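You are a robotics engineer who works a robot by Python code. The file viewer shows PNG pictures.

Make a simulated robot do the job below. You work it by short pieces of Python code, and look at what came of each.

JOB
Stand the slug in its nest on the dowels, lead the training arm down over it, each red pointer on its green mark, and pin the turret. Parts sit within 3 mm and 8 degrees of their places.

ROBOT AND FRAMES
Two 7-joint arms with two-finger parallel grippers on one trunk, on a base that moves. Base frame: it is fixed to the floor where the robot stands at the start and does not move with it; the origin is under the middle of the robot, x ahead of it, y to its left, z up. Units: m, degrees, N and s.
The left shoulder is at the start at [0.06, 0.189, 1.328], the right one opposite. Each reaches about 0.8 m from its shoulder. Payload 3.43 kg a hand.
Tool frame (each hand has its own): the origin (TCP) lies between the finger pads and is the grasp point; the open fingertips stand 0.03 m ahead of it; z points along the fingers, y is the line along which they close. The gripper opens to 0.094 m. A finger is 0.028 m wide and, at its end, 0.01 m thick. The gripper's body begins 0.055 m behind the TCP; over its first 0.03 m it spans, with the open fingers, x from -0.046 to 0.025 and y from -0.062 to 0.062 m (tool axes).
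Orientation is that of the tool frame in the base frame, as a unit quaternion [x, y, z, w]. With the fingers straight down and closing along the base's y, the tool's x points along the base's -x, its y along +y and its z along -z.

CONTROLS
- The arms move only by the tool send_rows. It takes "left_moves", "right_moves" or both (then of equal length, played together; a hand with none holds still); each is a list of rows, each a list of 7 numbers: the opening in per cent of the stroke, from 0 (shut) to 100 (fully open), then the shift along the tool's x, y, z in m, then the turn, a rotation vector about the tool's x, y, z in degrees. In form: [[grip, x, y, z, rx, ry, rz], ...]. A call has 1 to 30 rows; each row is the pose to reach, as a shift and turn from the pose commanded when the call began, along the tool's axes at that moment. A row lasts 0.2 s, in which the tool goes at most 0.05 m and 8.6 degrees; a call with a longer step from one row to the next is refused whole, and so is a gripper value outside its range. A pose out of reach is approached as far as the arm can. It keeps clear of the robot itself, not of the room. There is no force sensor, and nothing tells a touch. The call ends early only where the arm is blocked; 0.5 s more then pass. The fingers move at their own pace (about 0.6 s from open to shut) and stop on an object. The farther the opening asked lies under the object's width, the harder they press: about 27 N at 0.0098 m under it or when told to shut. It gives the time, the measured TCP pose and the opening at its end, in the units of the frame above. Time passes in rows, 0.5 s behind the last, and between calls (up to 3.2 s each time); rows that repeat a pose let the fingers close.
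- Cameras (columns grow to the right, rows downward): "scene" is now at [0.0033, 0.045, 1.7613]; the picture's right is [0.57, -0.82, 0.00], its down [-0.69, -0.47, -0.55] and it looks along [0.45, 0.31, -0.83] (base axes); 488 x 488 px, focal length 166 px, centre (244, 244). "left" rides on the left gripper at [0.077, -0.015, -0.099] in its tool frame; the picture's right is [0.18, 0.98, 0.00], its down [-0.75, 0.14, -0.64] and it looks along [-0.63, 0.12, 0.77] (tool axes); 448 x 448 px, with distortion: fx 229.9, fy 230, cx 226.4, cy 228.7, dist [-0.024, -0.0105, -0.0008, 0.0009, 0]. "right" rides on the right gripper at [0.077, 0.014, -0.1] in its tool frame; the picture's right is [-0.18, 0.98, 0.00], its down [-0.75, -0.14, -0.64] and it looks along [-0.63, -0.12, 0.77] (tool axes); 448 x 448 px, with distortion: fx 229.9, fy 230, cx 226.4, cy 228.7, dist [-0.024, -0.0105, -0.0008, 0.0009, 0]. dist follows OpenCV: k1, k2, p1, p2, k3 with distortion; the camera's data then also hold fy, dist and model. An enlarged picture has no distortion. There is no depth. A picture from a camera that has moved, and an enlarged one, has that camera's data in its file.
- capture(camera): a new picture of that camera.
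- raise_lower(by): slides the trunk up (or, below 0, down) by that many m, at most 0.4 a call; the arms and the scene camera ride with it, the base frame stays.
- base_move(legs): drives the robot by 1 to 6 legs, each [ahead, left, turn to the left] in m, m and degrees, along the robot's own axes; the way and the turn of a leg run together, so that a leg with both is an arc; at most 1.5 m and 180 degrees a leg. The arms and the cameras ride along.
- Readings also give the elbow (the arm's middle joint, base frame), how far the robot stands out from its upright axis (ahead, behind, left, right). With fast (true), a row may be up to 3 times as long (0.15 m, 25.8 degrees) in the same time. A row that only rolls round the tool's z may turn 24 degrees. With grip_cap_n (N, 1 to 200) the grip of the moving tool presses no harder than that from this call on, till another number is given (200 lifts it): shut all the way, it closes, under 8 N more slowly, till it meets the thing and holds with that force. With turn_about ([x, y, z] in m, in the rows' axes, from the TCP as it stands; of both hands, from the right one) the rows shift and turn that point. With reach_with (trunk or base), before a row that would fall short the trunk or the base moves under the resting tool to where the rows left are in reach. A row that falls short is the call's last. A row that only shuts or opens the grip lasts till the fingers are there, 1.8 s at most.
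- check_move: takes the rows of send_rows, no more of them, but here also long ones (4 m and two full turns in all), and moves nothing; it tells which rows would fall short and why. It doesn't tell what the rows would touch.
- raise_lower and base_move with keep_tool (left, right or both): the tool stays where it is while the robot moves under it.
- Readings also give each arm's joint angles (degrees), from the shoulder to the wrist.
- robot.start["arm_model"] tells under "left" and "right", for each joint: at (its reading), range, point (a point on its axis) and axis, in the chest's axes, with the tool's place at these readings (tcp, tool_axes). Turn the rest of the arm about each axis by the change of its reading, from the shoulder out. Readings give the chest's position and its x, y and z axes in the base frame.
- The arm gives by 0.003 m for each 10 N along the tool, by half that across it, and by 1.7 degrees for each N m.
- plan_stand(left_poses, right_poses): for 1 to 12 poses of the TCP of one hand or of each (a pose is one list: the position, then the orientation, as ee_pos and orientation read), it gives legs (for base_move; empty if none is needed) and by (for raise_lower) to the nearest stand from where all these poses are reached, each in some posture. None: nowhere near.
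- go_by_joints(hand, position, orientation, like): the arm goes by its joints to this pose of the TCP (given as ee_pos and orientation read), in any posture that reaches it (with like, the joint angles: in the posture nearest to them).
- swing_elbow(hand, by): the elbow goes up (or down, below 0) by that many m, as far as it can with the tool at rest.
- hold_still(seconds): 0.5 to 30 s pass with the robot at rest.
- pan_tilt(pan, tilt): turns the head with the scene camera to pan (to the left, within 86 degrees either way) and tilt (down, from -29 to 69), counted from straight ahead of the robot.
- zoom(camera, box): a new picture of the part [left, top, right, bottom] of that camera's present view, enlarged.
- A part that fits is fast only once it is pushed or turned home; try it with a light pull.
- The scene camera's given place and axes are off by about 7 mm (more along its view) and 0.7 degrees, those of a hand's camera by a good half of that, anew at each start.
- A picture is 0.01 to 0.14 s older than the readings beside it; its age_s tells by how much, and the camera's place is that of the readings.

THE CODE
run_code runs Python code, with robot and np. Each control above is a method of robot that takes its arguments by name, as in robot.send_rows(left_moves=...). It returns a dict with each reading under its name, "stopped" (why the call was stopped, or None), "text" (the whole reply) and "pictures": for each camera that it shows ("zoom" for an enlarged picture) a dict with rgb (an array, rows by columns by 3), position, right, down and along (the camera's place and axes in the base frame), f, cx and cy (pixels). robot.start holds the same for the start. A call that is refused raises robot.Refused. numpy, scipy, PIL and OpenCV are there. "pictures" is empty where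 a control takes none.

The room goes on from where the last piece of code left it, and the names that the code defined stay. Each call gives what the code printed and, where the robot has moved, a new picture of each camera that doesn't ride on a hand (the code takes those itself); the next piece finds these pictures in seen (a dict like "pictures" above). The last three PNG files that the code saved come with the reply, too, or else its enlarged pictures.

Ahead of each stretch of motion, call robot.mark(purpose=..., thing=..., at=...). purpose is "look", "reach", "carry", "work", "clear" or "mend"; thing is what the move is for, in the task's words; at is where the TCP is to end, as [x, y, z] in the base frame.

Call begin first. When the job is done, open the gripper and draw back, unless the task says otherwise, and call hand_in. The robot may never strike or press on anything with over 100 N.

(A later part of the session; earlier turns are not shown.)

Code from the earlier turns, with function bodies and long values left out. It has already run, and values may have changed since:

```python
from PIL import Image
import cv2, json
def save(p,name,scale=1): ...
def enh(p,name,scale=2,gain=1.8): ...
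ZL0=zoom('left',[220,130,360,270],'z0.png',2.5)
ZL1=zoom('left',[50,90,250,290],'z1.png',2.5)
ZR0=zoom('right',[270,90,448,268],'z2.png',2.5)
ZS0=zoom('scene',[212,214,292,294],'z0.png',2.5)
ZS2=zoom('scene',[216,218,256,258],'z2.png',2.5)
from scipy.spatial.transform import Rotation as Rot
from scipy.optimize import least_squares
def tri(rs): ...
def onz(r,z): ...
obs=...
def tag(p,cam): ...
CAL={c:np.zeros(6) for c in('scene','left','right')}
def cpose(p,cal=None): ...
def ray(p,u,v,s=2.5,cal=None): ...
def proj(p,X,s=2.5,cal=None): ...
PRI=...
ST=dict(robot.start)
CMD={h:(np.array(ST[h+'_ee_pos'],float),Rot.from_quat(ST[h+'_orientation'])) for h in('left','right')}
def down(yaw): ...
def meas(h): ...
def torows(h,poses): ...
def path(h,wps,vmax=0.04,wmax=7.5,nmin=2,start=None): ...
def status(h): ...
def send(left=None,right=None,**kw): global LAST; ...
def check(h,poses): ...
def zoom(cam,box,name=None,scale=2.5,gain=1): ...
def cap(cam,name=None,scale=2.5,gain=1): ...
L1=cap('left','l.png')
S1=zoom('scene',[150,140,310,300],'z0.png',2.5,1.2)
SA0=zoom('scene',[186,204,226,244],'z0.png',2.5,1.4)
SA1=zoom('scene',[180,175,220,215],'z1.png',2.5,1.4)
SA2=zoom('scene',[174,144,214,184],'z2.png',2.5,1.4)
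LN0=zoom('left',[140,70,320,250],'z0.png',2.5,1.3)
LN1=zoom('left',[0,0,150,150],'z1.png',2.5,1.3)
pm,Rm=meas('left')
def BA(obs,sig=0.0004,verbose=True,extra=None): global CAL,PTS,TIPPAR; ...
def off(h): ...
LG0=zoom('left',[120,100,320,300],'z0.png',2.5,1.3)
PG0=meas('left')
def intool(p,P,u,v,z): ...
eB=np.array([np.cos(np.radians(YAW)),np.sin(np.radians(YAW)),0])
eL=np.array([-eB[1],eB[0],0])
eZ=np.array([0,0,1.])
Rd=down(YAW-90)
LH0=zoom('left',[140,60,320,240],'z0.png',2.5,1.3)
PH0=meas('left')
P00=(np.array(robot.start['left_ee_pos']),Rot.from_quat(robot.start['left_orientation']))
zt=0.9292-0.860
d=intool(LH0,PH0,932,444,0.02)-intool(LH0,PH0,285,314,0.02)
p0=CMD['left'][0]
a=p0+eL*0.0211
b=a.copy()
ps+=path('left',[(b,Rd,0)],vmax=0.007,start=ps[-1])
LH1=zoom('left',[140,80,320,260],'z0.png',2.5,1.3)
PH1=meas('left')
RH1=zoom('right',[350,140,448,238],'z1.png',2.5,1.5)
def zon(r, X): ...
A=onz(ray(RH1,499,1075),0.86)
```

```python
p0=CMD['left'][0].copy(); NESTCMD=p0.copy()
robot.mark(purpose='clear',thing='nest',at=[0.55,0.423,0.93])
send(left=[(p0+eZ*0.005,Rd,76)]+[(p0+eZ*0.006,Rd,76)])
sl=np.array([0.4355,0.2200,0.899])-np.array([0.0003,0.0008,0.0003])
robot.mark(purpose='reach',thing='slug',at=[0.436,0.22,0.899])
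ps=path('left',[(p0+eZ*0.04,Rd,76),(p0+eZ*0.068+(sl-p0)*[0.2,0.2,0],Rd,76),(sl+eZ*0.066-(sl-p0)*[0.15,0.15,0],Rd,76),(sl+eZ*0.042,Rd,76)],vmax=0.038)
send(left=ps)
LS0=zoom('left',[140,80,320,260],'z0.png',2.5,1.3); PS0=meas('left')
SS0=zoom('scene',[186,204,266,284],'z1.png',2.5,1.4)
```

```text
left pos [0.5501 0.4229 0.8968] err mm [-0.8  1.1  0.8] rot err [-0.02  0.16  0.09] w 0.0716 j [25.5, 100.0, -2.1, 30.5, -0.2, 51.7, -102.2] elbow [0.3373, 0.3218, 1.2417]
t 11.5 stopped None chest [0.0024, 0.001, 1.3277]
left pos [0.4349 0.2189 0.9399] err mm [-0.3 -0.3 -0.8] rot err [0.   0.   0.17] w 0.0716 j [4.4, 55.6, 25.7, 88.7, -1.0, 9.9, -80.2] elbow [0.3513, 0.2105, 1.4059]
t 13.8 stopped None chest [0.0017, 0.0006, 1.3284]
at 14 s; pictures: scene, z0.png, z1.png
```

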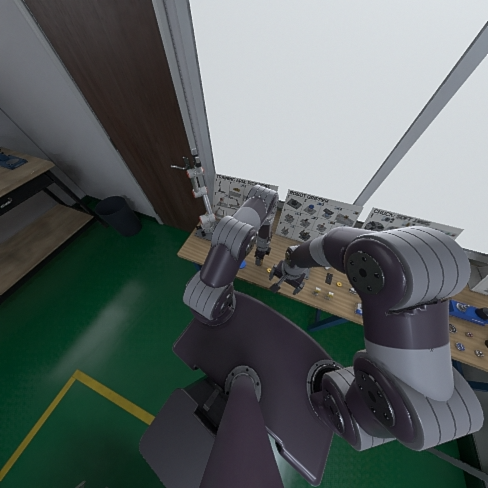

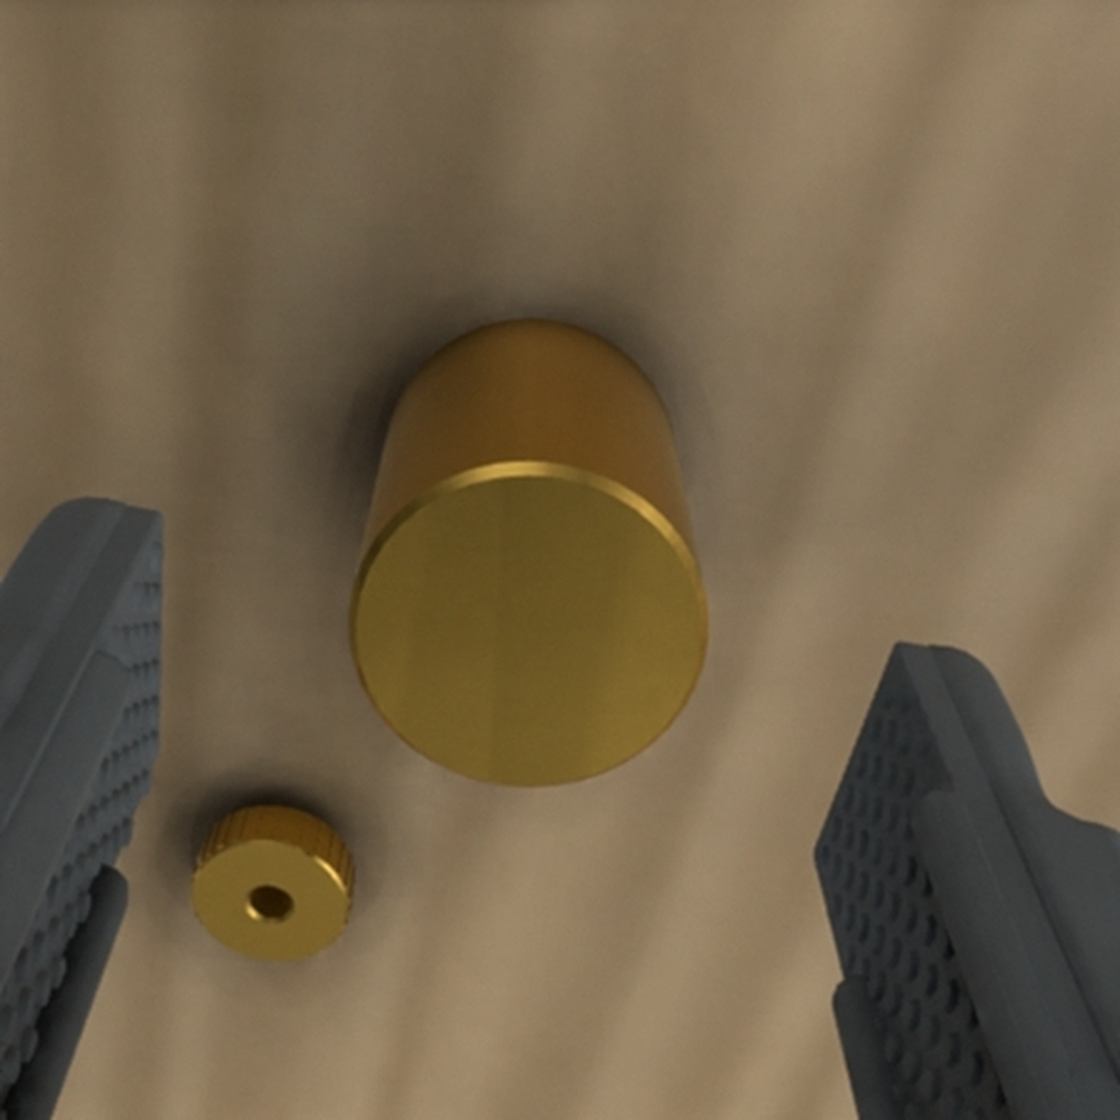

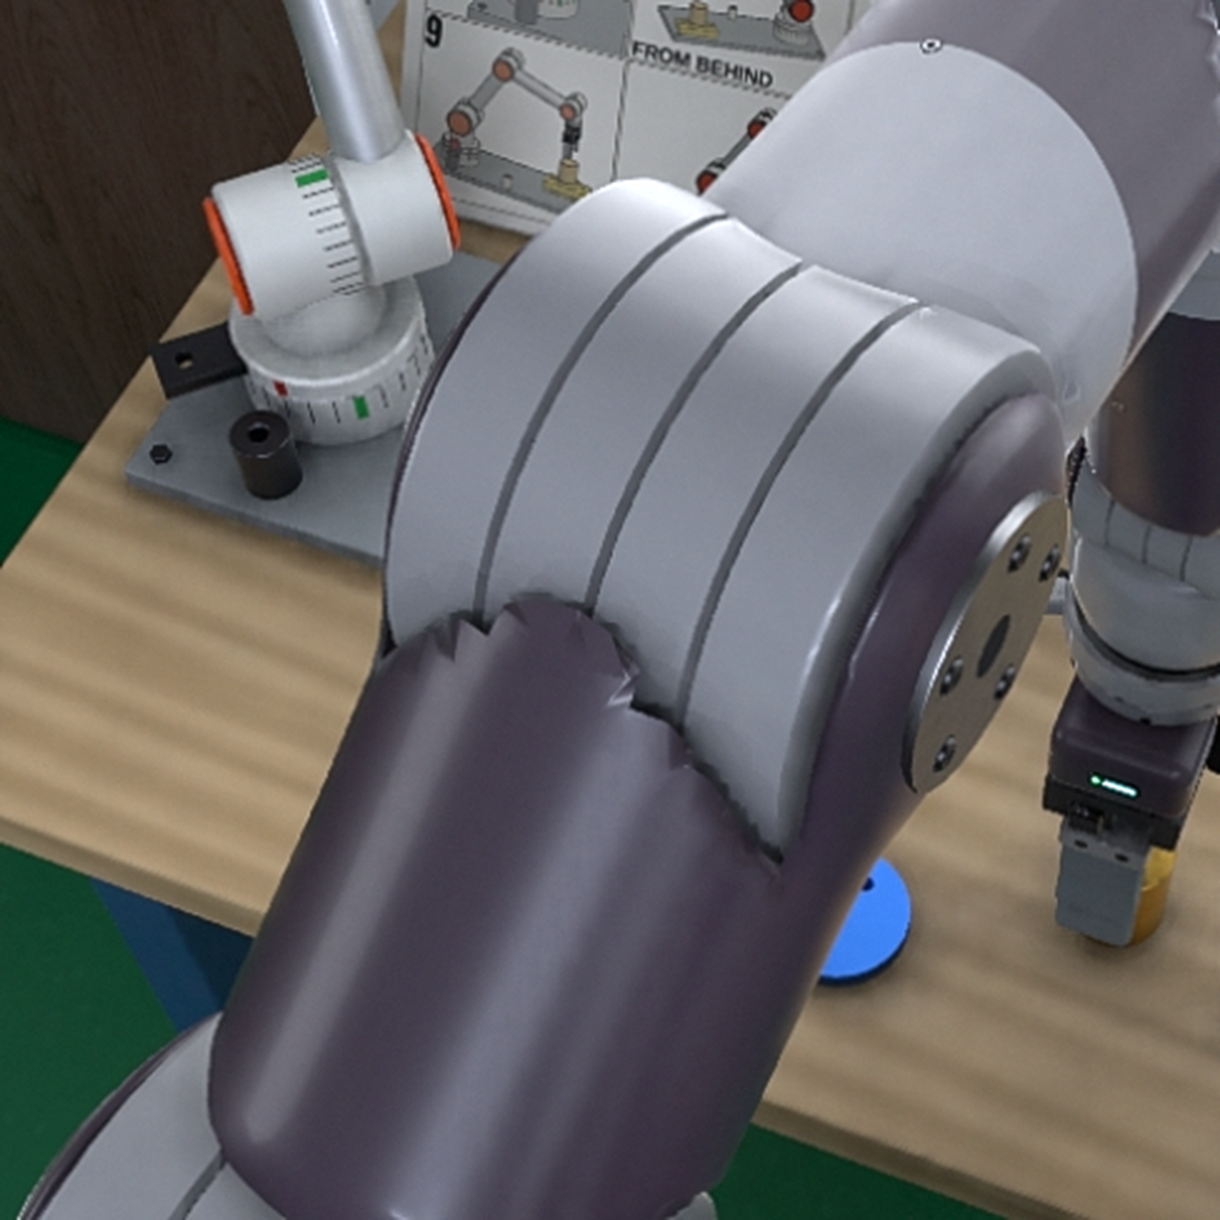

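```python
def mk(pos,r,a):
    r=np.array(r,float);a=np.array(a,float);r/=np.linalg.norm(r);a-=r*(a@r);a/=np.linalg.norm(a)
    return np.array(pos),np.stack([r,np.cross(a,r),a],1)
MOUNT={'left':mk([0.0773,-0.0145,-0.0992],[0.1835,0.983,0],[-0.6317,0.118,0.766]),'right':mk([0.0773,0.0143,-0.0997],[-0.1835,0.983,0],[-0.6317,-0.118,0.766])}
def fuse(p,P):
    if p.get('fused'): return p
    mp,mR=MOUNT[p['cam']]
    R=Rot.from_matrix(np.stack([p['right'],p['down'],p['along']],1)); R2=P[1]*Rot.from_matrix(mR)
    Rf=Rot.concatenate([R,R2]).mean().as_matrix()
    p['position']=(np.array(p['position'])+P[0]+P[1].apply(mp))/2
    p['right'],p['down'],p['along']=Rf[:,0],Rf[:,1],Rf[:,2]; p['fused']=True
    return p
P00R=(np.array(robot.start['right_ee_pos']),Rot.from_quat(robot.start['right_orientation']))
for p,P in((ZL0,P00),(ZL1,P00),(ZR0,P00R),(L1,(pm,Rm)),(LN0,(pm,Rm)),(LN1,(pm,Rm)),(LG0,PG0),(LH0,PH0),(LH1,PH1),(LS0,PS0)): fuse(p,P)
def toolpic(p):
    mp,mR=MOUNT[p['cam']]; q=dict(p); q.update(position=mp,right=mR[:,0],down=mR[:,1],along=mR[:,2],tool=True); return q
def skey(p): return (p['cam'],)+tuple(np.round(p['position'],5))
SC={}
def cpose(p,cal=None,sc=None):
    d=(cal or CAL)[p['cam']]
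    if not p.get('tool'): d=d+(sc if sc is not None else SC).get(skey(p),0)
    R=np.stack([p['right'],p['down'],p['along']],1).astype(float)
    u,_,vt=np.linalg.svd(R);R=u@vt
    return np.array(p['position'])+R@d[3:], R@Rot.from_rotvec(d[:3]).as_matrix()
def nrm(p,u,v,s=2.5):
    x=(u/s-p['cx'])/p['f']; y=(v/s-p['cy'])/p.get('fy',p['f'])
    if 'dist' in p:
        q=cv2.undistortPoints(np.array([[[x,y]]],float),np.eye(3),np.array(p['dist'],float)); x,y=q[0,0]
    d=np.array([x,y,1.]); return d/np.linalg.norm(d)
def nom(p):
    R=np.stack([p['right'],p['down'],p['along']],1).astype(float); u,_,vt=np.linalg.svd(R); return np.array(p['position'],float),u@vt
TIPS=[(LN0,0.0772,[(133,572,1,-1),(133,805,-1,-1),(922,709,1,1),(838,920,-1,1)]),
      (ZL1,0.094,[(551,394,1,-1),(559,612,-1,-1)]),(ZL0,0.094,[(650,449,1,1),(528,712,-1,1)]),
      (LS0,0.0716,[(162,512,1,-1),(159,742,-1,-1),(899,642,1,1),(814,855,-1,1)]),
      (ZR0,0.0939,[(179,487,1,1),(175,715,-1,1)])]
SPRI=np.r_[[np.radians(.1)]*3,[.0007]*3]
def BA(obs,sig=0.0003,verbose=True):
    global CAL,PTS,TIPPAR,SC
    keys=[k for k in obs if len(obs[k])>1]
    sk=sorted({skey(a[0]) for k in keys for a in obs[k]}); cams=list(CAL)
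    O=[(cams.index(a[0]['cam']),sk.index(skey(a[0])),i,*nom(a[0]),nrm(*a)) for i,k in enumerate(keys) for a in obs[k]]
    ci,si,pi,o0,R0,d0=[np.array(z) for z in zip(*O)]
    T=[(cams.index(p['cam']),*MOUNT[p['cam']],nrm(p,u,v),sx,sy,w) for p,w,L in TIPS for u,v,sx,sy in L]
    tc,to,tR,td,tsx,tsy,tw=[np.array(z) for z in zip(*T)]
    ns=len(sk)
    X0=np.concatenate([CAL[c] for c in CAL]+[[0.0136,0.0005]]+[SC.get(k,np.zeros(6)) for k in sk]+[tri([ray(*a) for a in obs[k]])[0] for k in keys])
    def res(dl,o0,R0,d0,X):
        o=o0+np.einsum('nij,nj->ni',R0,dl[:,3:]); d=np.einsum('nij,nj->ni',R0,Rot.from_rotvec(dl[:,:3]).apply(d0)); return np.cross(X-o,d)
    def f(x):
        cal=x[:18].reshape(3,6); sc=x[20:20+6*ns].reshape(ns,6); X=x[20+6*ns:].reshape(-1,3)
        return np.concatenate([(cal/np.array([PRI[c] for c in cams])).ravel(),[(x[18]-0.0138)/0.0005,(x[19]-0.0005)/0.0007],(sc/SPRI).ravel(),
            res(cal[tc],to,tR,td,np.stack([tsx*x[18],tsy*(tw/2+x[19]),0*tw+0.03],1)).ravel()/0.0003,res(cal[ci]+sc[si],o0,R0,d0,X[pi]).ravel()/sig])
    s=least_squares(f,X0,x_scale=0.001,loss='soft_l1',f_scale=2,max_nfev=40)
    CAL={c:s.x[6*i:6*i+6] for i,c in enumerate(cams)}; TIPPAR=s.x[18:20]
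    SC={k:s.x[20+6*i:26+6*i] for i,k in enumerate(sk)}
    PTS={k:s.x[20+6*ns+3*i:23+6*ns+3*i] for i,k in enumerate(keys)}
    for c in CAL: print(c,np.degrees(CAL[c][:3]),CAL[c][3:]*1000)
    print('tips',TIPPAR,'cost',s.cost)
    if verbose:
        for k in keys: print(k,PTS[k],np.round(tri([ray(*a) for a in obs[k]])[1]*1000,1))
obs['dowelL']+=[(LH0,629,168),(LH1,588,413)]
obs['labelFR']+=[(LH0,104,747)]
obs['labelFL']=[(ZS2,549,621),(ZL1,900,578),(LH1,4,144)]
obs['labelBL']=[(ZS2,572,575),(ZL1,902,605),(LH1,164,178)]
obs['dowelR']+=[(LH1,456,1049)]
obs['boltBR']+=[(LH1,710,1080)]
obs['smallgear']+=[(LS0,269,904)]
BA(obs)
def intool(p,u,v,z): return onz(ray(toolpic(p),u,v),z)
def circ(P):
    P=np.array(P); A=np.c_[2*P[:,:2],np.ones(len(P))]; s=np.linalg.lstsq(A,(P[:,:2]**2).sum(1),rcond=None)[0]; return s[:2],np.sqrt(s[2]+s[:2]@s[:2])
pts=[(350,622),(709,625),(530,787),(530,460),(400,735),(660,735)]
for z in (0.040,0.042,0.044): print(z,circ([intool(LS0,*uv,z) for uv in pts]))
for z in (0.087,0.089,0.091): print(z,intool(LS0,535,318,z))
print('nest in tool',circ([intool(LH1,*uv,0.010) for uv in[(280,790),(745,790),(515,610),(515,985)]]),intool(LH1,590,390,0.019))
```

```text
scene [-0.053   0.2246  0.0827] [ 3.2547  2.9414 -0.979 ]
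left [ 0.0601  0.0992 -0.1291] [2.0542 1.068  3.1464]
right [ 0.083   0.2609 -0.0006] [-0.5101 -1.1631 -2.1101]
tips [0.0136 0.0009] cost 35.73299770294993
boltFR [0.457  0.3474 0.8642] [0.2 0.1 0.3]
boltBR [0.5969 0.3798 0.8641] [0.3 0.4 0.1 0.2]
dowelR [0.5587 0.3876 0.8803] [0.2 0.1 0.5 0.4]
dowelL [0.5424 0.4577 0.8812] [0.1 0.  0.3 0.3]
blueBig [0.3508 0.3103 0.8605] [0.1 0.  0.1]
blueSmall [0.3824 0.3045 0.8604] [0.2 0.1 0.1]
slugtop [0.4357 0.2201 0.8987] [0.2 0.2]
pintop [0.4267 0.506  0.9115] [0.2 0.2 0.4 0.2]
nestholeR [0.5807 0.1501 0.8643] [0.1 0.1 0.1 0.2 0.2]
smallgear [0.4242 0.1429 0.864 ] [0.2 0.1 0.1 0.1 0.2 0. ]
cornerFR [0.4486 0.3329 0.8599] [0.2 0.1 0.1]
labelFR [0.5112 0.3705 0.8622] [0.3 0.2 0.  0.2]
cornerBR [0.6111 0.3715 0.8614] [0.7 0.4 0.4]
boardBR [0.676  0.2993 0.8562] [0.2 0.1 0.2]
nestholeL [0.5592 0.2188 0.8644] [0.1 0.1 0.2]
nestBL [0.5809 0.2365 0.8634] [0.1 0.  0.1]
nestBR [0.6082 0.1477 0.8643] [0.3 0.2 0.3 0.4]
nestFR [0.5592 0.1319 0.8634] [0.4 0.4 0.2 0.6]
nestFL [0.5314 0.2214 0.8638] [0.1 0.2 0.1]
boltFL [0.3787 0.6809 0.865 ] [0.1 0.1]
cornerFL [0.3654 0.6918 0.8586] [0.1 0.1]
socket [0.398  0.632  0.8947] [0. 0.]
lug0 [0.4069 0.6819 0.9015] [0.2 0.2]
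greenT [0.4392 0.6122 0.884 ] [0. 0.]
board2BL [0.6865 0.2454 0.8531] [0.4 0.3 0.1]
labelFL [0.492  0.4521 0.8615] [0.1 0.2 0.1]
labelBL [0.5047 0.455  0.8617] [0.  0.1 0. ]
0.04 (array([0.0019, 0.0009]), np.float64(0.019534468403482295))
0.042 (array([0.0008, 0.0011]), np.float64(0.019818655840445638))
0.044 (array([-0.0002,  0.0013]), np.float64(0.020102843277409008))
0.087 [ 0.0209 -0.0022  0.087 ]
0.089 [ 0.0203 -0.0021  0.089 ]
0.091 [ 0.0197 -0.0019  0.091 ]
nest in tool (array([-0.0009, -0.    ]), np.float64(0.0214728243806765)) [ 0.0361 -0.0003  0.019 ]
at 14 s; pictures: none, as the robot has not moved
```

```python
g=CMD['left'][0]+Rd.apply([0.0005,0.001,0]); g[2]=0.9
ps=path('left',[(g,Rd,66)],vmax=0.02)+[(g,Rd,0)]
send(left=ps)
assert 0.035<ST['left_gripper_width']<0.042
robot.mark(purpose='carry',thing='slug',at=[0.5505,0.4227,0.924])
h=NESTCMD.copy(); h[2]=0.955; h=h-eL*0.0
hov=h-eL*0.03
ps=path('left',[(g+eZ*0.035+[0.003,0.004,0],Rd,0),(g+(hov-g)*[0.3,0.3,0]+eZ*0.063,Rd,0),(hov,Rd,0)],vmax=0.036)
send(left=ps)
PS1=meas('left'); LS1=fuse(zoom('left',[130,70,330,270],'z0.png',2.5,1.3),PS1)
RS1=zoom('right',[350,140,448,238],'z1.png',2.5,1.5)
```

```text
left pos [0.436  0.2209 0.9002] err mm [-0.1  1.   0.2] rot err [-0.02  0.16  0.17] w 0.0399 j [4.7, 63.3, 25.7, 82.5, -1.0, 8.6, -80.4] elbow [0.3582, 0.2122, 1.3687]
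t 15.4 stopped None chest [0.0018, 0.0007, 1.3284]
left pos [0.5572 0.3934 0.9545] err mm [-0.5  0.8 -0.5] rot err [-0.07 -0.09  0.09] w 0.0396 j [22.3, 81.3, 4.8, 48.8, -0.2, 44.9, -98.9] elbow [0.3563, 0.3085, 1.3276]
t 17.8 stopped None chest [0.0027, 0.002, 1.328]
at 18 s; pictures: scene, z0.png, z1.png
```

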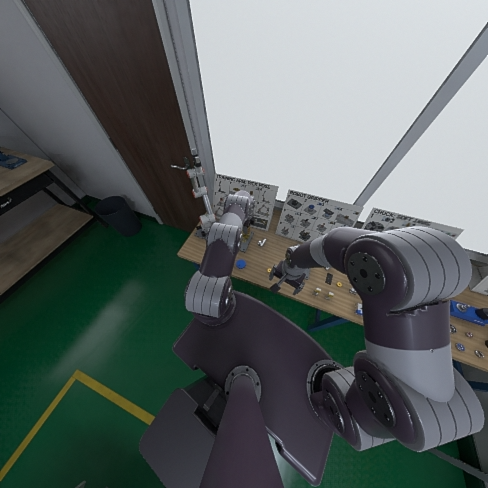

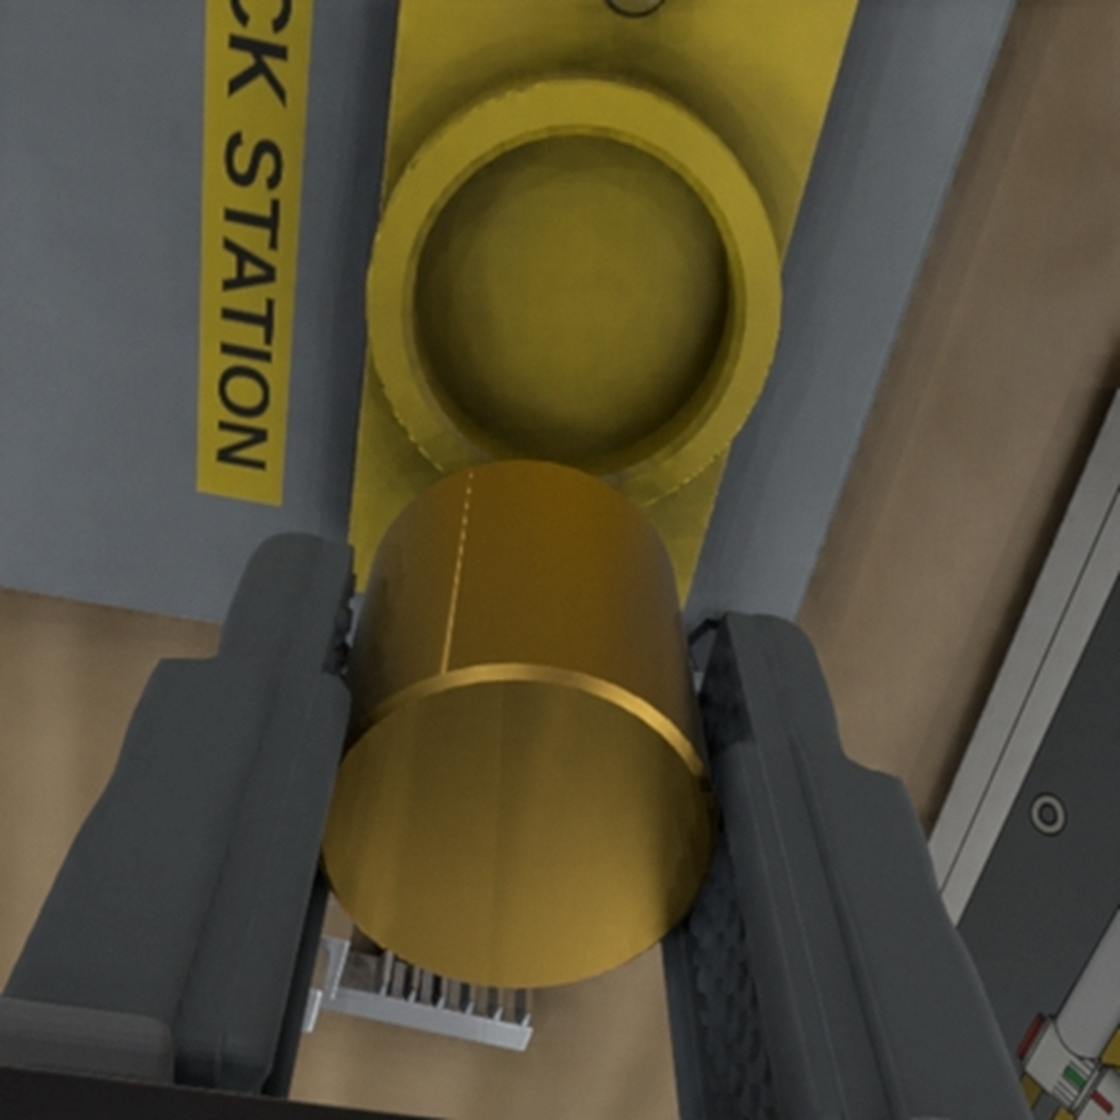

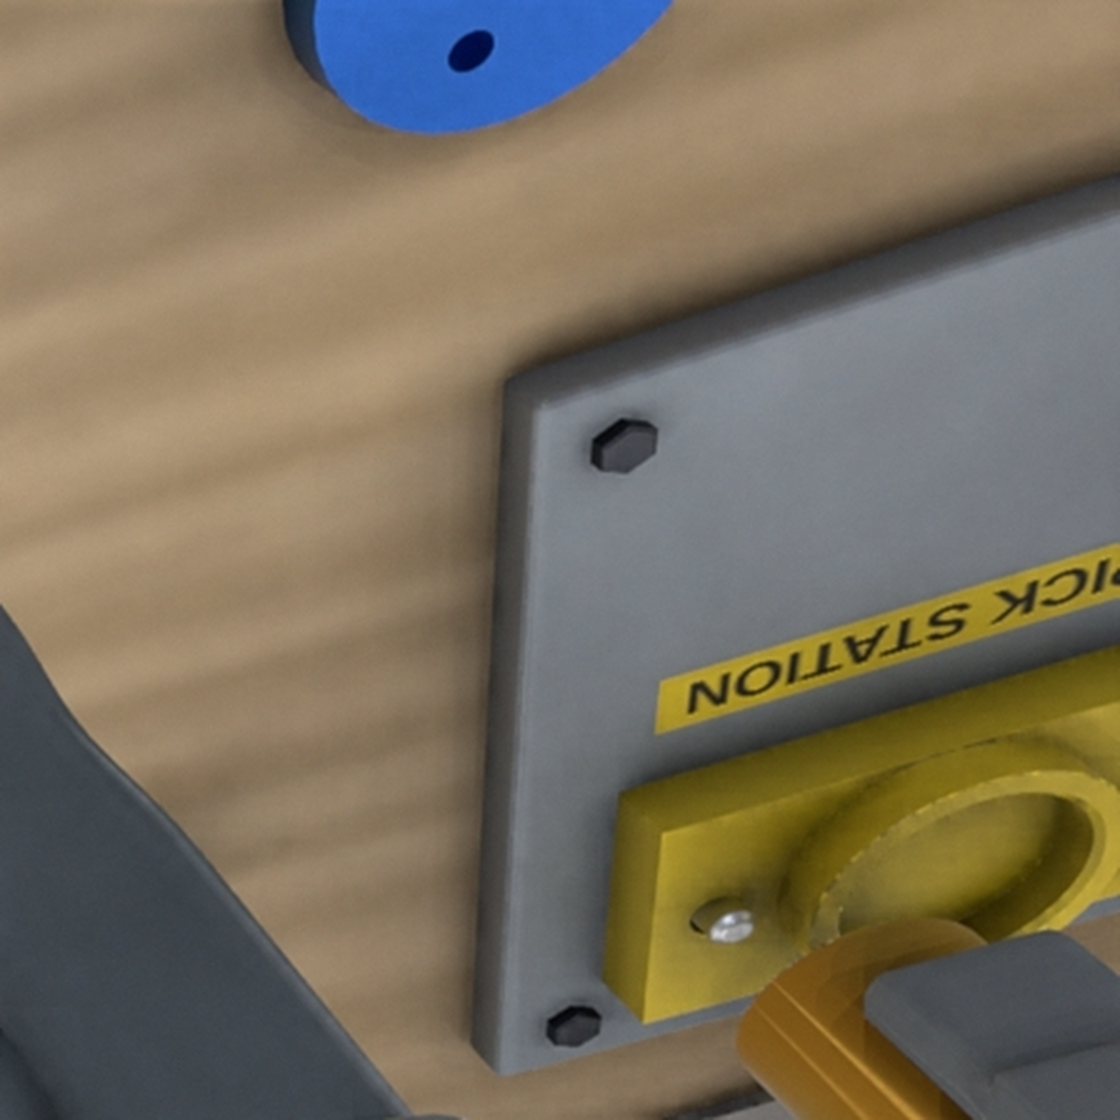

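```python
pts=[(403,300),(745,300),(580,125),(452,173),(700,181),(440,422),(700,425)]
for z in (0.068,0.070,0.072): print('ring',z,circ([intool(LS1,*uv,z) for uv in pts]), circ([intool(LS1,*uv,z) for uv in[(367,300),(781,300),(580,77),(420,148),(730,150),(400,425),(725,450)]]))
pts=[(322,850),(714,830),(520,988),(515,663),(380,948),(660,940),(400,688),(640,697)]
for z in (0.0,0.002,0.004): print('slug top',z,circ([intool(LS1,*uv,z) for uv in pts]))
pts=[(530,459),(450,475),(400,515),(365,580),(600,478),(650,525),(678,590)]
for z in (0.047,0.049,0.051): print('slug bot',z,circ([intool(LS1,*uv,z) for uv in pts]))
```

```text
ring 0.068 (array([0.0301, 0.0006]), np.float64(0.021227873159244327)) (array([0.03  , 0.0007]), np.float64(0.025787117312221185))
ring 0.07 (array([0.0296, 0.0007]), np.float64(0.021484440637976828)) (array([0.0294, 0.0008]), np.float64(0.026098789405932264))
ring 0.072 (array([0.029 , 0.0009]), np.float64(0.02174100811670932)) (array([0.0289, 0.001 ]), np.float64(0.026410461499643382))
slug top 0.0 (array([ 0.0002, -0.0003]), np.float64(0.019740179556092665))
slug top 0.002 (array([-0.0013, -0.0001]), np.float64(0.02014520623840549))
slug top 0.004 (array([-0.0028,  0.0002]), np.float64(0.02055023292071834))
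slug bot 0.047 (array([ 0.0003, -0.0002]), np.float64(0.01974687951774091))
slug bot 0.049 (array([-0.0008, -0.0001]), np.float64(0.020020238232893416))
slug bot 0.051 (array([-0.0018,  0.0001]), np.float64(0.020293596948045917))
at 18 s; pictures: none, as the robot has not moved
```

```python
p0=CMD['left'][0]; a=p0+Rd.apply([0.0301,0.0007,0])
ps=path('left',[(a-eZ*0.010,Rd,0)],vmax=0.015)
b=a-eZ*0.0315
ps+=path('left',[(b,Rd,0)],vmax=0.007,start=ps[-1])
send(left=ps)
PS2=meas('left'); LS2=fuse(zoom('left',[130,70,330,270],'z0.png',2.5,1.3),PS2)
RS2=zoom('right',[350,150,448,248],'z1.png',2.5,1.5)
```

```text
left pos [0.5512 0.4236 0.9246] err mm [-0.4  1.5  1.1] rot err [-0.02  0.16  0.09] w 0.0396 j [25.4, 90.8, 1.3, 39.3, -0.2, 48.4, -102.0] elbow [0.3474, 0.3248, 1.2874]
t 19.7 stopped None chest [0.0025, 0.002, 1.328]
at 20 s; pictures: scene, z0.png, z1.png
```

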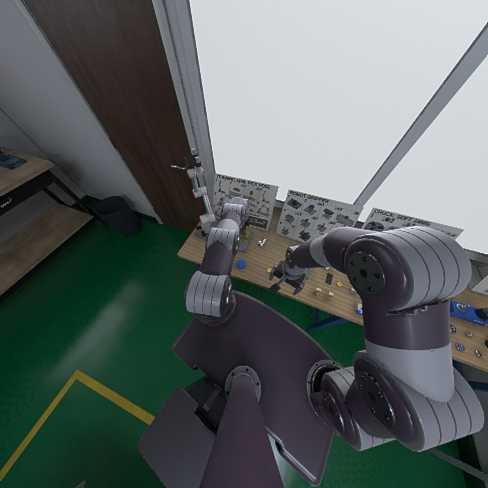

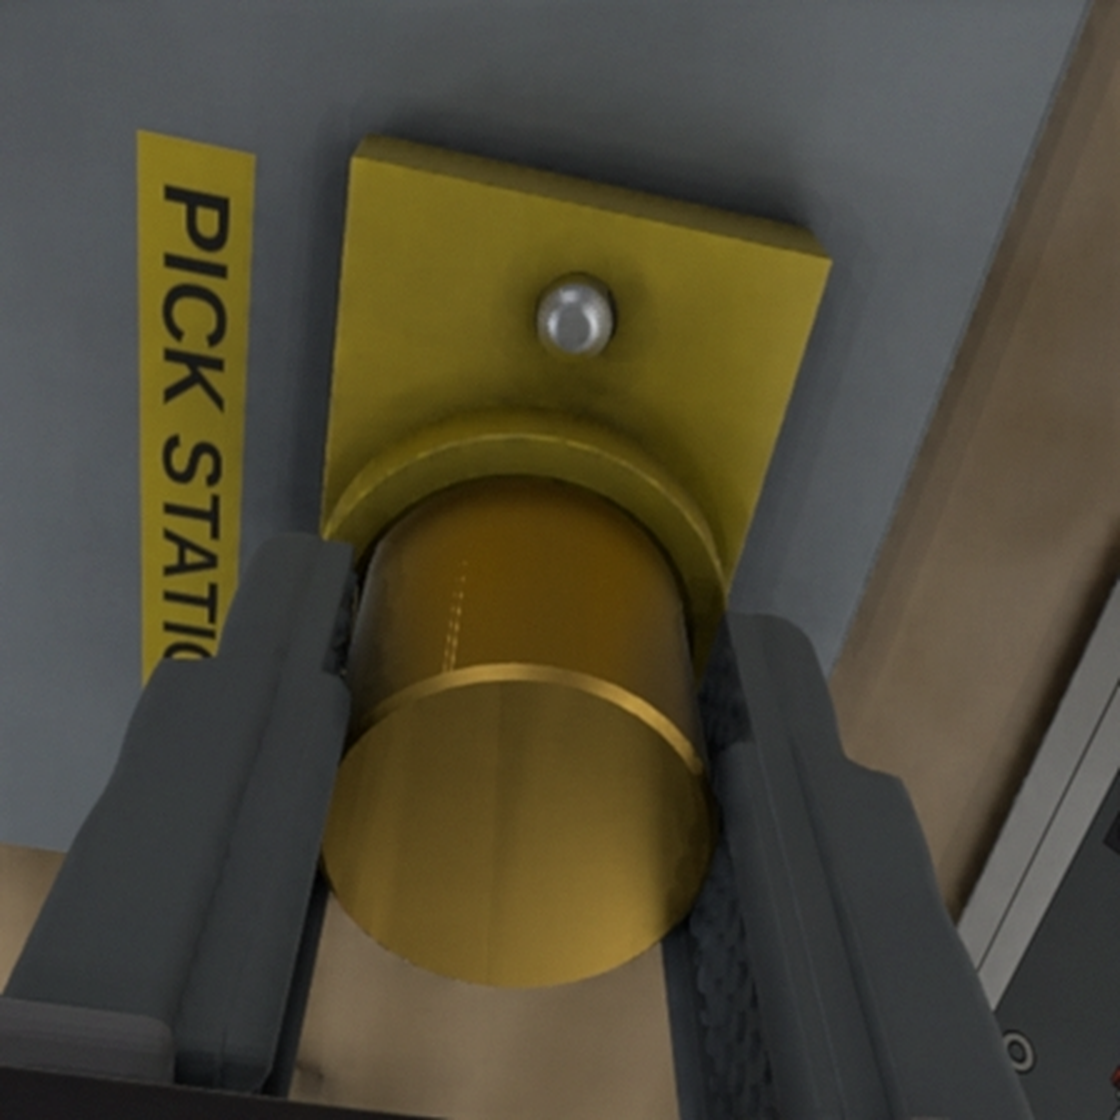

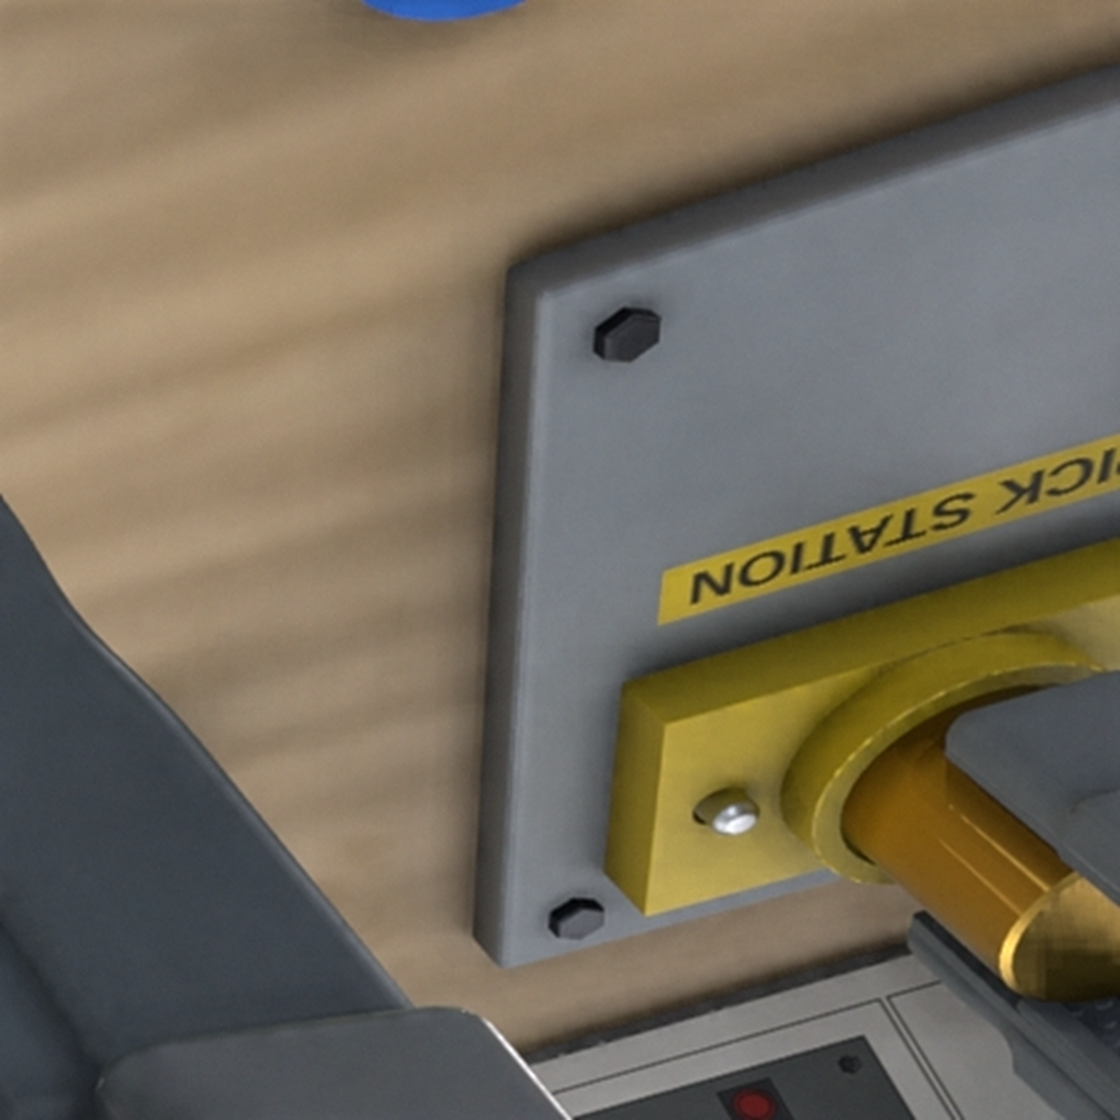

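```python
import glob
ZB=tag(dict(ZS0),'scene'); ZB.update(f=165.7*488/72,cx=(244-210)*488/72,cy=(244-170)*488/72)
BR=PTS['boardBR']
def bres(x):
    yaw,lean,W,H=x; h=np.array([-np.sin(yaw),np.cos(yaw),0]); up=np.array([np.cos(yaw)*np.sin(lean),np.sin(yaw)*np.sin(lean),np.cos(lean)])
    return np.r_[proj(ZB,BR+up*H)-[1166,274],proj(ZB,BR+up*H+h*W)-[86,53]]
s=least_squares(bres,[0.22,0.3,0.4,0.3]); print(np.degrees(s.x[:2]),s.x[2:],s.fun)
yaw,lean,BW,BH=s.x; bh=np.array([-np.sin(yaw),np.cos(yaw),0]); bup=np.array([np.cos(yaw)*np.sin(lean),np.sin(yaw)*np.sin(lean),np.cos(lean)])
print('board TR',BR+bup*BH,'TL',BR+bup*BH+bh*BW,'BL',BR+bh*BW)
def rect(p,a0,a1,b0,b1,ppm):
    A,B=np.meshgrid(np.arange(a0,a1,-1/ppm),np.arange(b1,b0,-1/ppm))
    uv=proj(p,BR+A[...,None]*bh+B[...,None]*bup,s=1)-0.5
    return cv2.remap(np.asarray(p['rgb']).astype(np.uint8),uv[...,0].astype(np.float32),uv[...,1].astype(np.float32),cv2.INTER_CUBIC)
im=rect(S1,BW+0.005,-0.005,-0.005,BH+0.005,3000); Image.fromarray(np.clip(im*1.7,0,255).astype(np.uint8)).save('b0.png')
ZB2=zoom('scene',[210,170,290,250]); im=rect(ZB2,BW+0.005,-0.005,-0.005,BH+0.005,3000); Image.fromarray(np.clip(im*1.7,0,255).astype(np.uint8)).save('b1.png')
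LB=fuse(zoom('left',[290,150,448,308],'z0.png',2.5,1.5),PS2)
```

```text
[16.2804 31.0739] [0.4211 0.2986] [ 0. -0.  0. -0.]
board TR [0.8239 0.3425 1.1119] TL [0.7059 0.7467 1.1119] BL [0.5579 0.7035 0.8562]
at 20 s; pictures: b0.png, b1.png, z0.png
```

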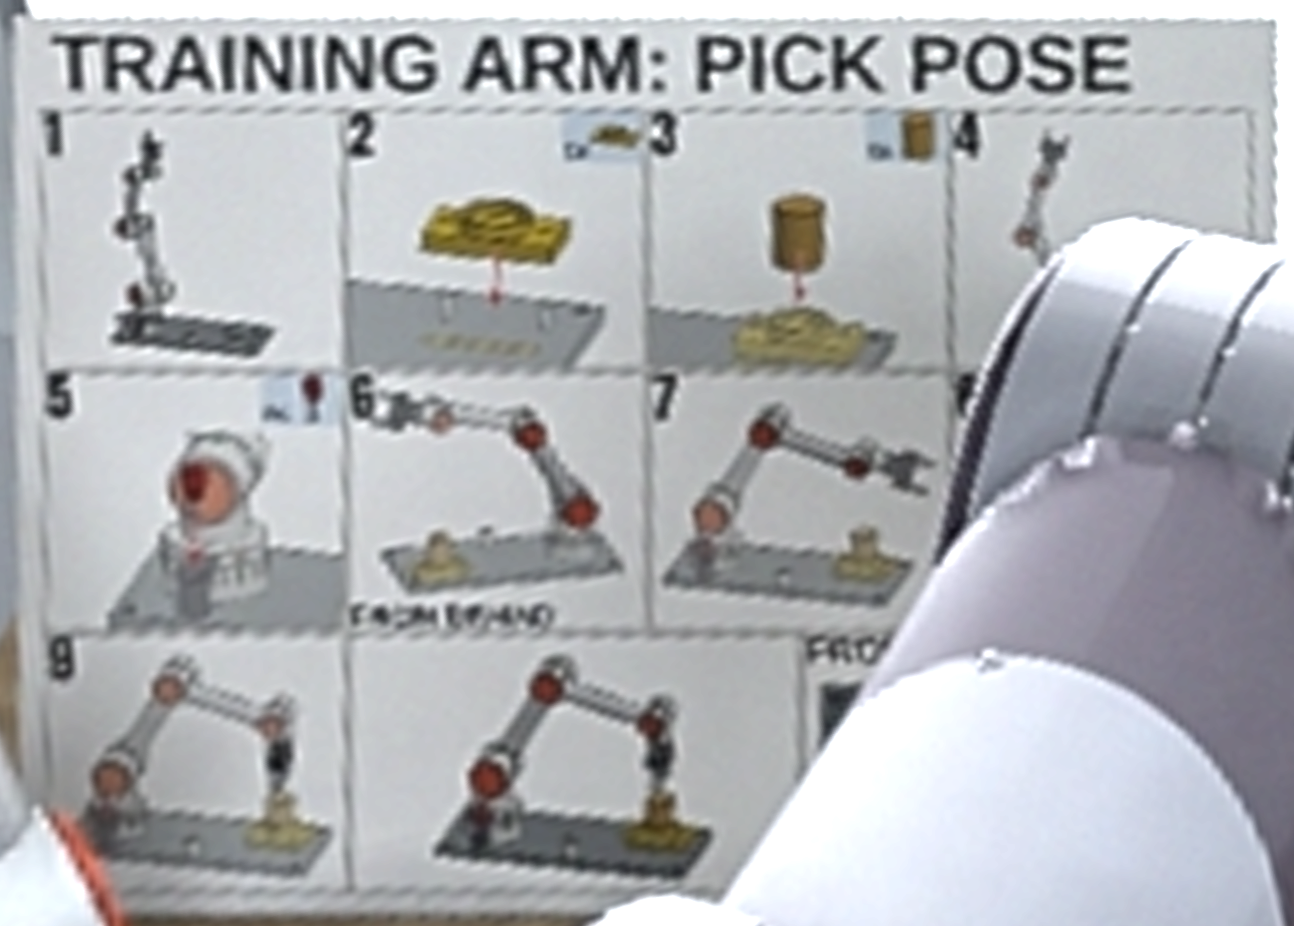

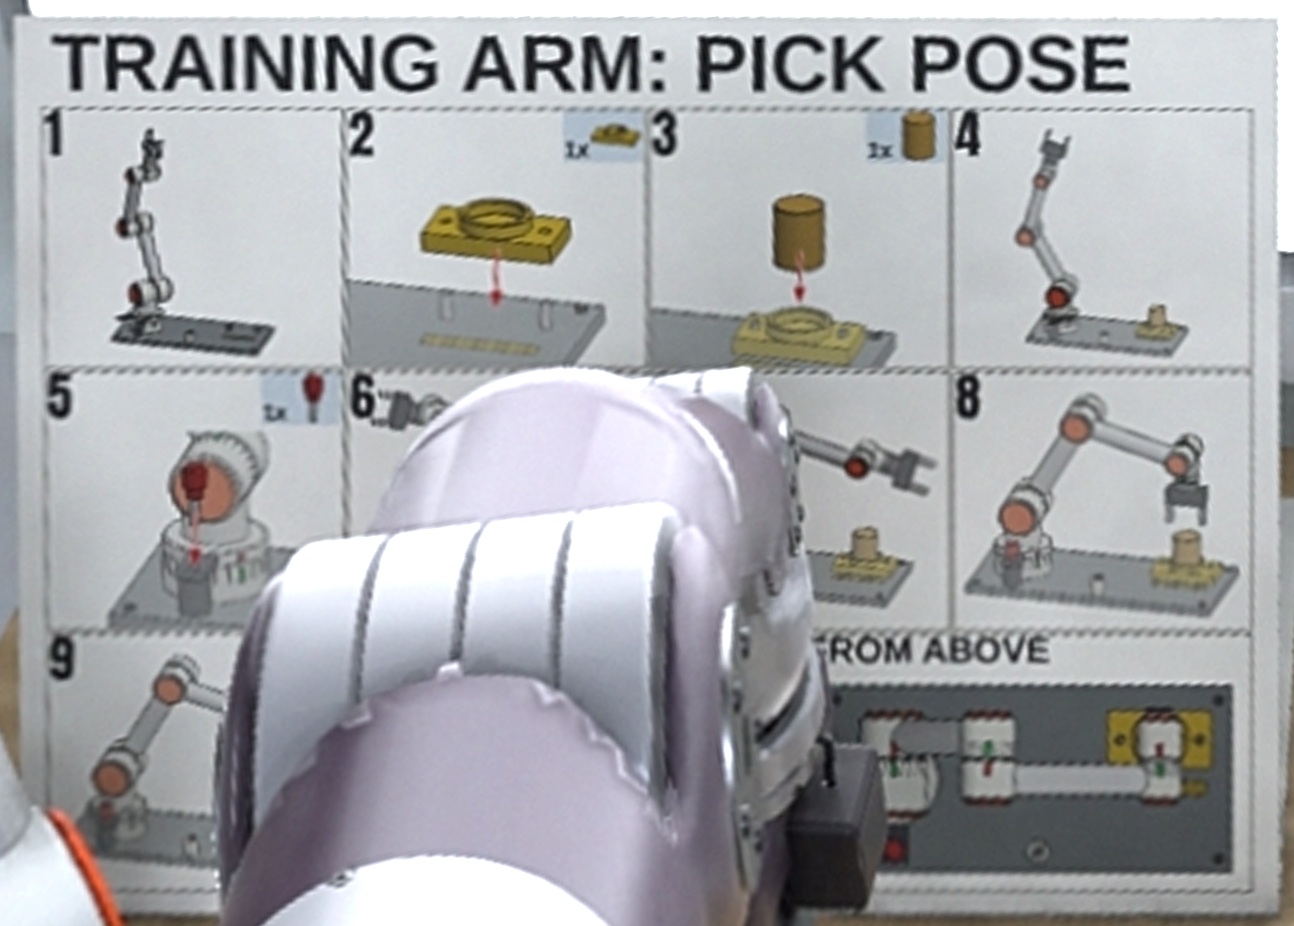

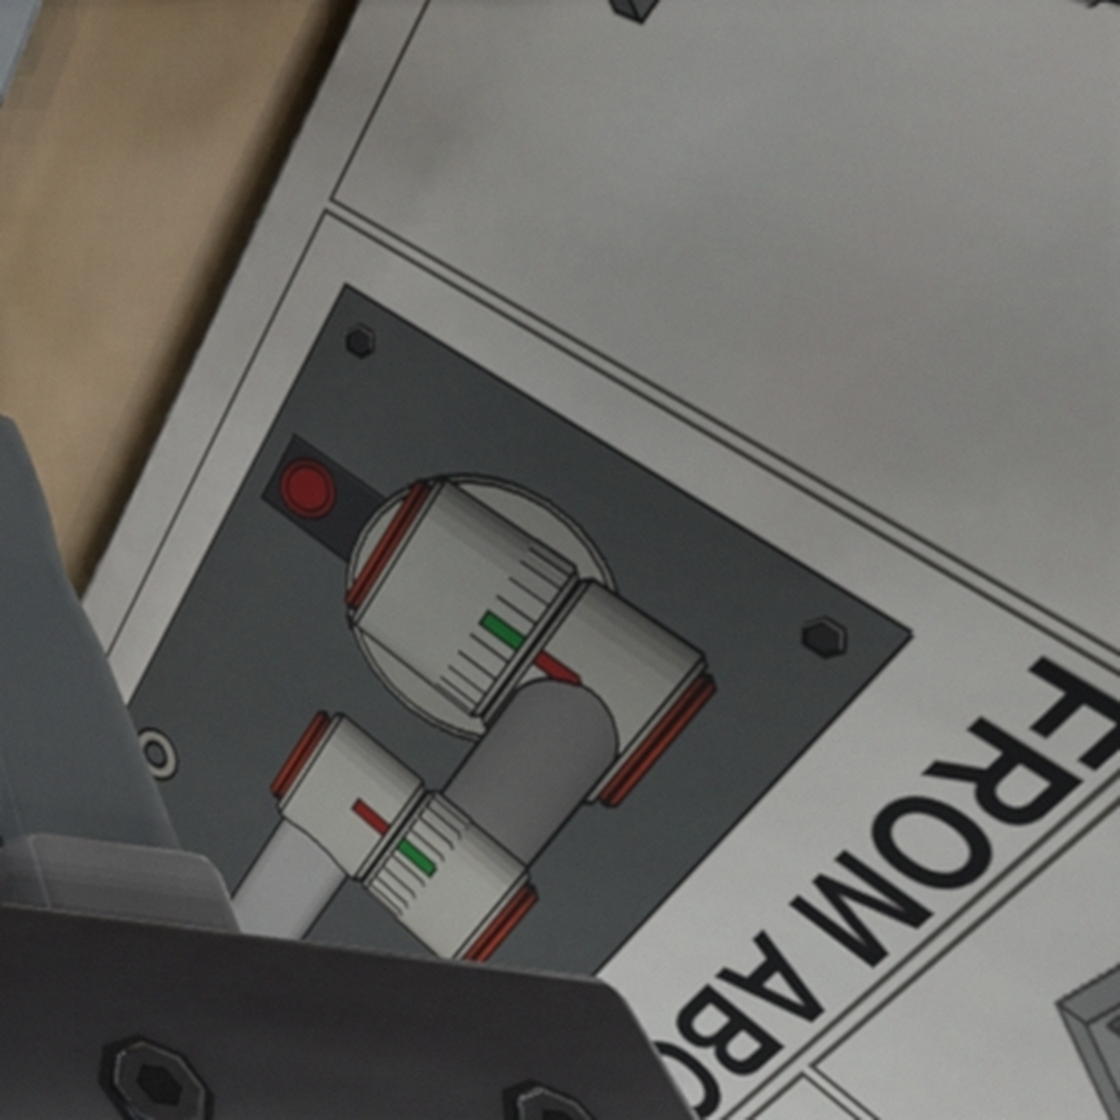

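```python
LB2=fuse(zoom('left',[330,185,420,275]),PS2)
im=rect(LB,0.16,0.06,0.0,0.085,12000); Image.fromarray(np.clip(im*1.7,0,255).astype(np.uint8)).save('b0.png')
ZB3=zoom('scene',[244,206,272,234])
im=rect(ZS0,0.16,0.0,0.0,0.085,7500); Image.fromarray(np.clip(im*1.9,0,255).astype(np.uint8)).save('b1.png')
```

```text
at 20 s; pictures: b0.png, b1.png
```

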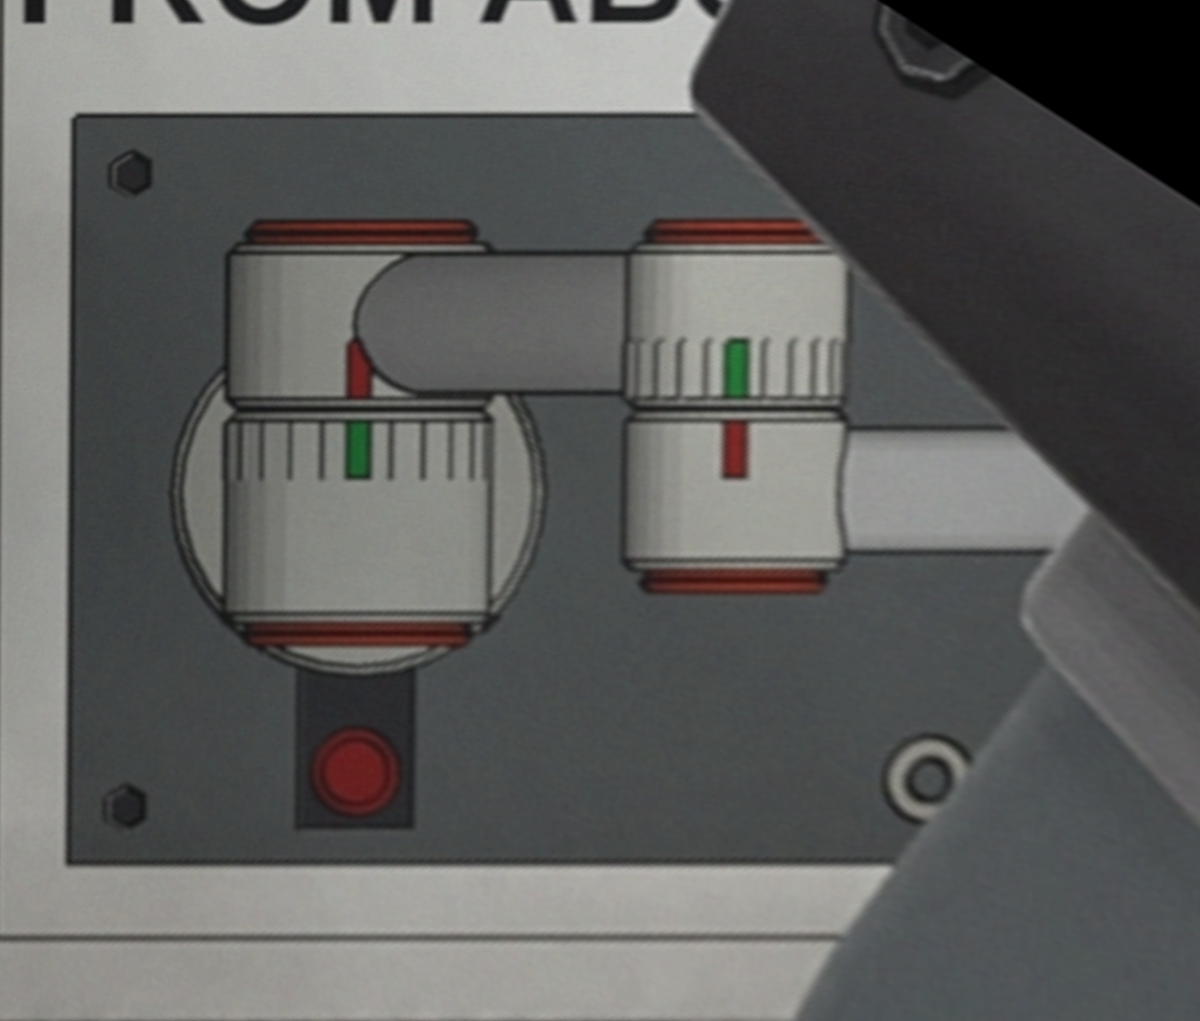

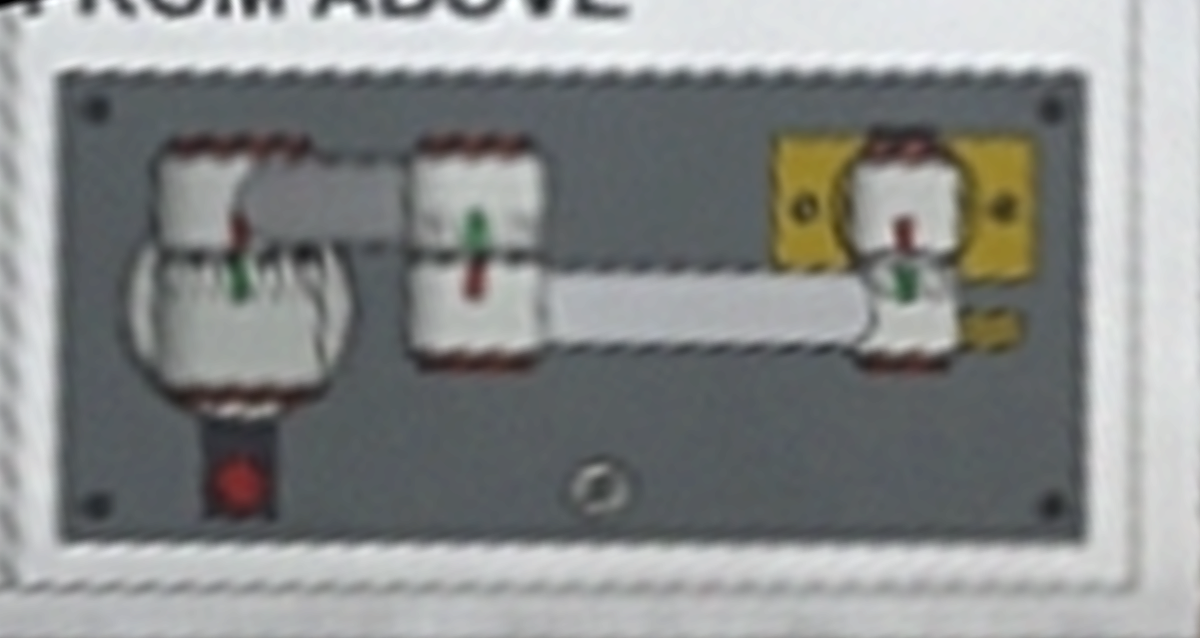

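```python
YAW=13.15
C0=PTS['socket']+0.0645*eB; C0[2]=0.8615; print(C0,(PTS['boltFL']+PTS['boltFR'])/2)
MP=dict(cx=C0[0],cy=C0[1],zs=0.95,L1=0.171,L2=0.159,L3=0.065,l1=0.0375,lg=0.036)
def frames(q,M=None):
    """q: turret (0 = target), shoulder, elbow, wrist (deg, forward positive), roll. frames as (origin, R) with columns f,l,up"""
    M=M or MP
    R0=Rot.from_euler('z',YAW-90+q[0],degrees=True)
    S=np.array([M['cx'],M['cy'],M['zs']])
    R1=R0*Rot.from_euler('y',q[1],degrees=True); E=S+R1.apply([0,0,M['L1']])
    R2=R1*Rot.from_euler('y',q[2],degrees=True); W=E+R2.apply([0,0,M['L2']])
    R3=R2*Rot.from_euler('y',q[3],degrees=True); G=W+R3.apply([0,M['lg'],M['L3']])
    R4=R3*Rot.from_euler('z',q[4],degrees=True)
    return [(S,R0),(S,R1),(E,R2),(W,R3),(G,R4)]
def pt(F,i,v): return F[i][0]+F[i][1].apply(v)
caps=[(SA0,0,-0.0333,454.5,511.5),(SA0,0,0.0585,873.5,381.5),(SA1,2,-0.021,417.5,572),(SA1,2,0.0585,814.5,464.5),(SA2,3,-0.0198,428.5,923),(SA2,3,0.0565,887.5,811.5)]
def f(x):
    M=dict(MP,zs=x[0],L1=x[4],L2=x[5]); F=frames([x[1],x[2],x[3],0,0],M)
    return np.concatenate([(proj(p,pt(F,i,[0,l,0]))-[u,v])/3 for p,i,l,u,v in caps]+[[(x[4]-0.171)/0.003,(x[5]-0.159)/0.003,(x[1]+45.5)/1]])
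s=least_squares(f,[0.95,-45,-30,45,0.171,0.159],x_scale=[.001,.5,.5,.5,.001,.001]); print(s.x,s.fun)
```

```text
[0.4608 0.6466 0.8615] [0.4179 0.5141 0.8646]
[  0.9555 -44.923  -29.1781  43.8724   0.1697   0.1579] [-0.1356  0.3187 -0.5712 -0.0349  0.0812  0.145  -0.4275 -0.0766  2.5619 -0.6073 -0.7629 -0.0801 -0.4248 -0.3672  0.577 ]
at 20 s; pictures: none, as the robot has not moved
```

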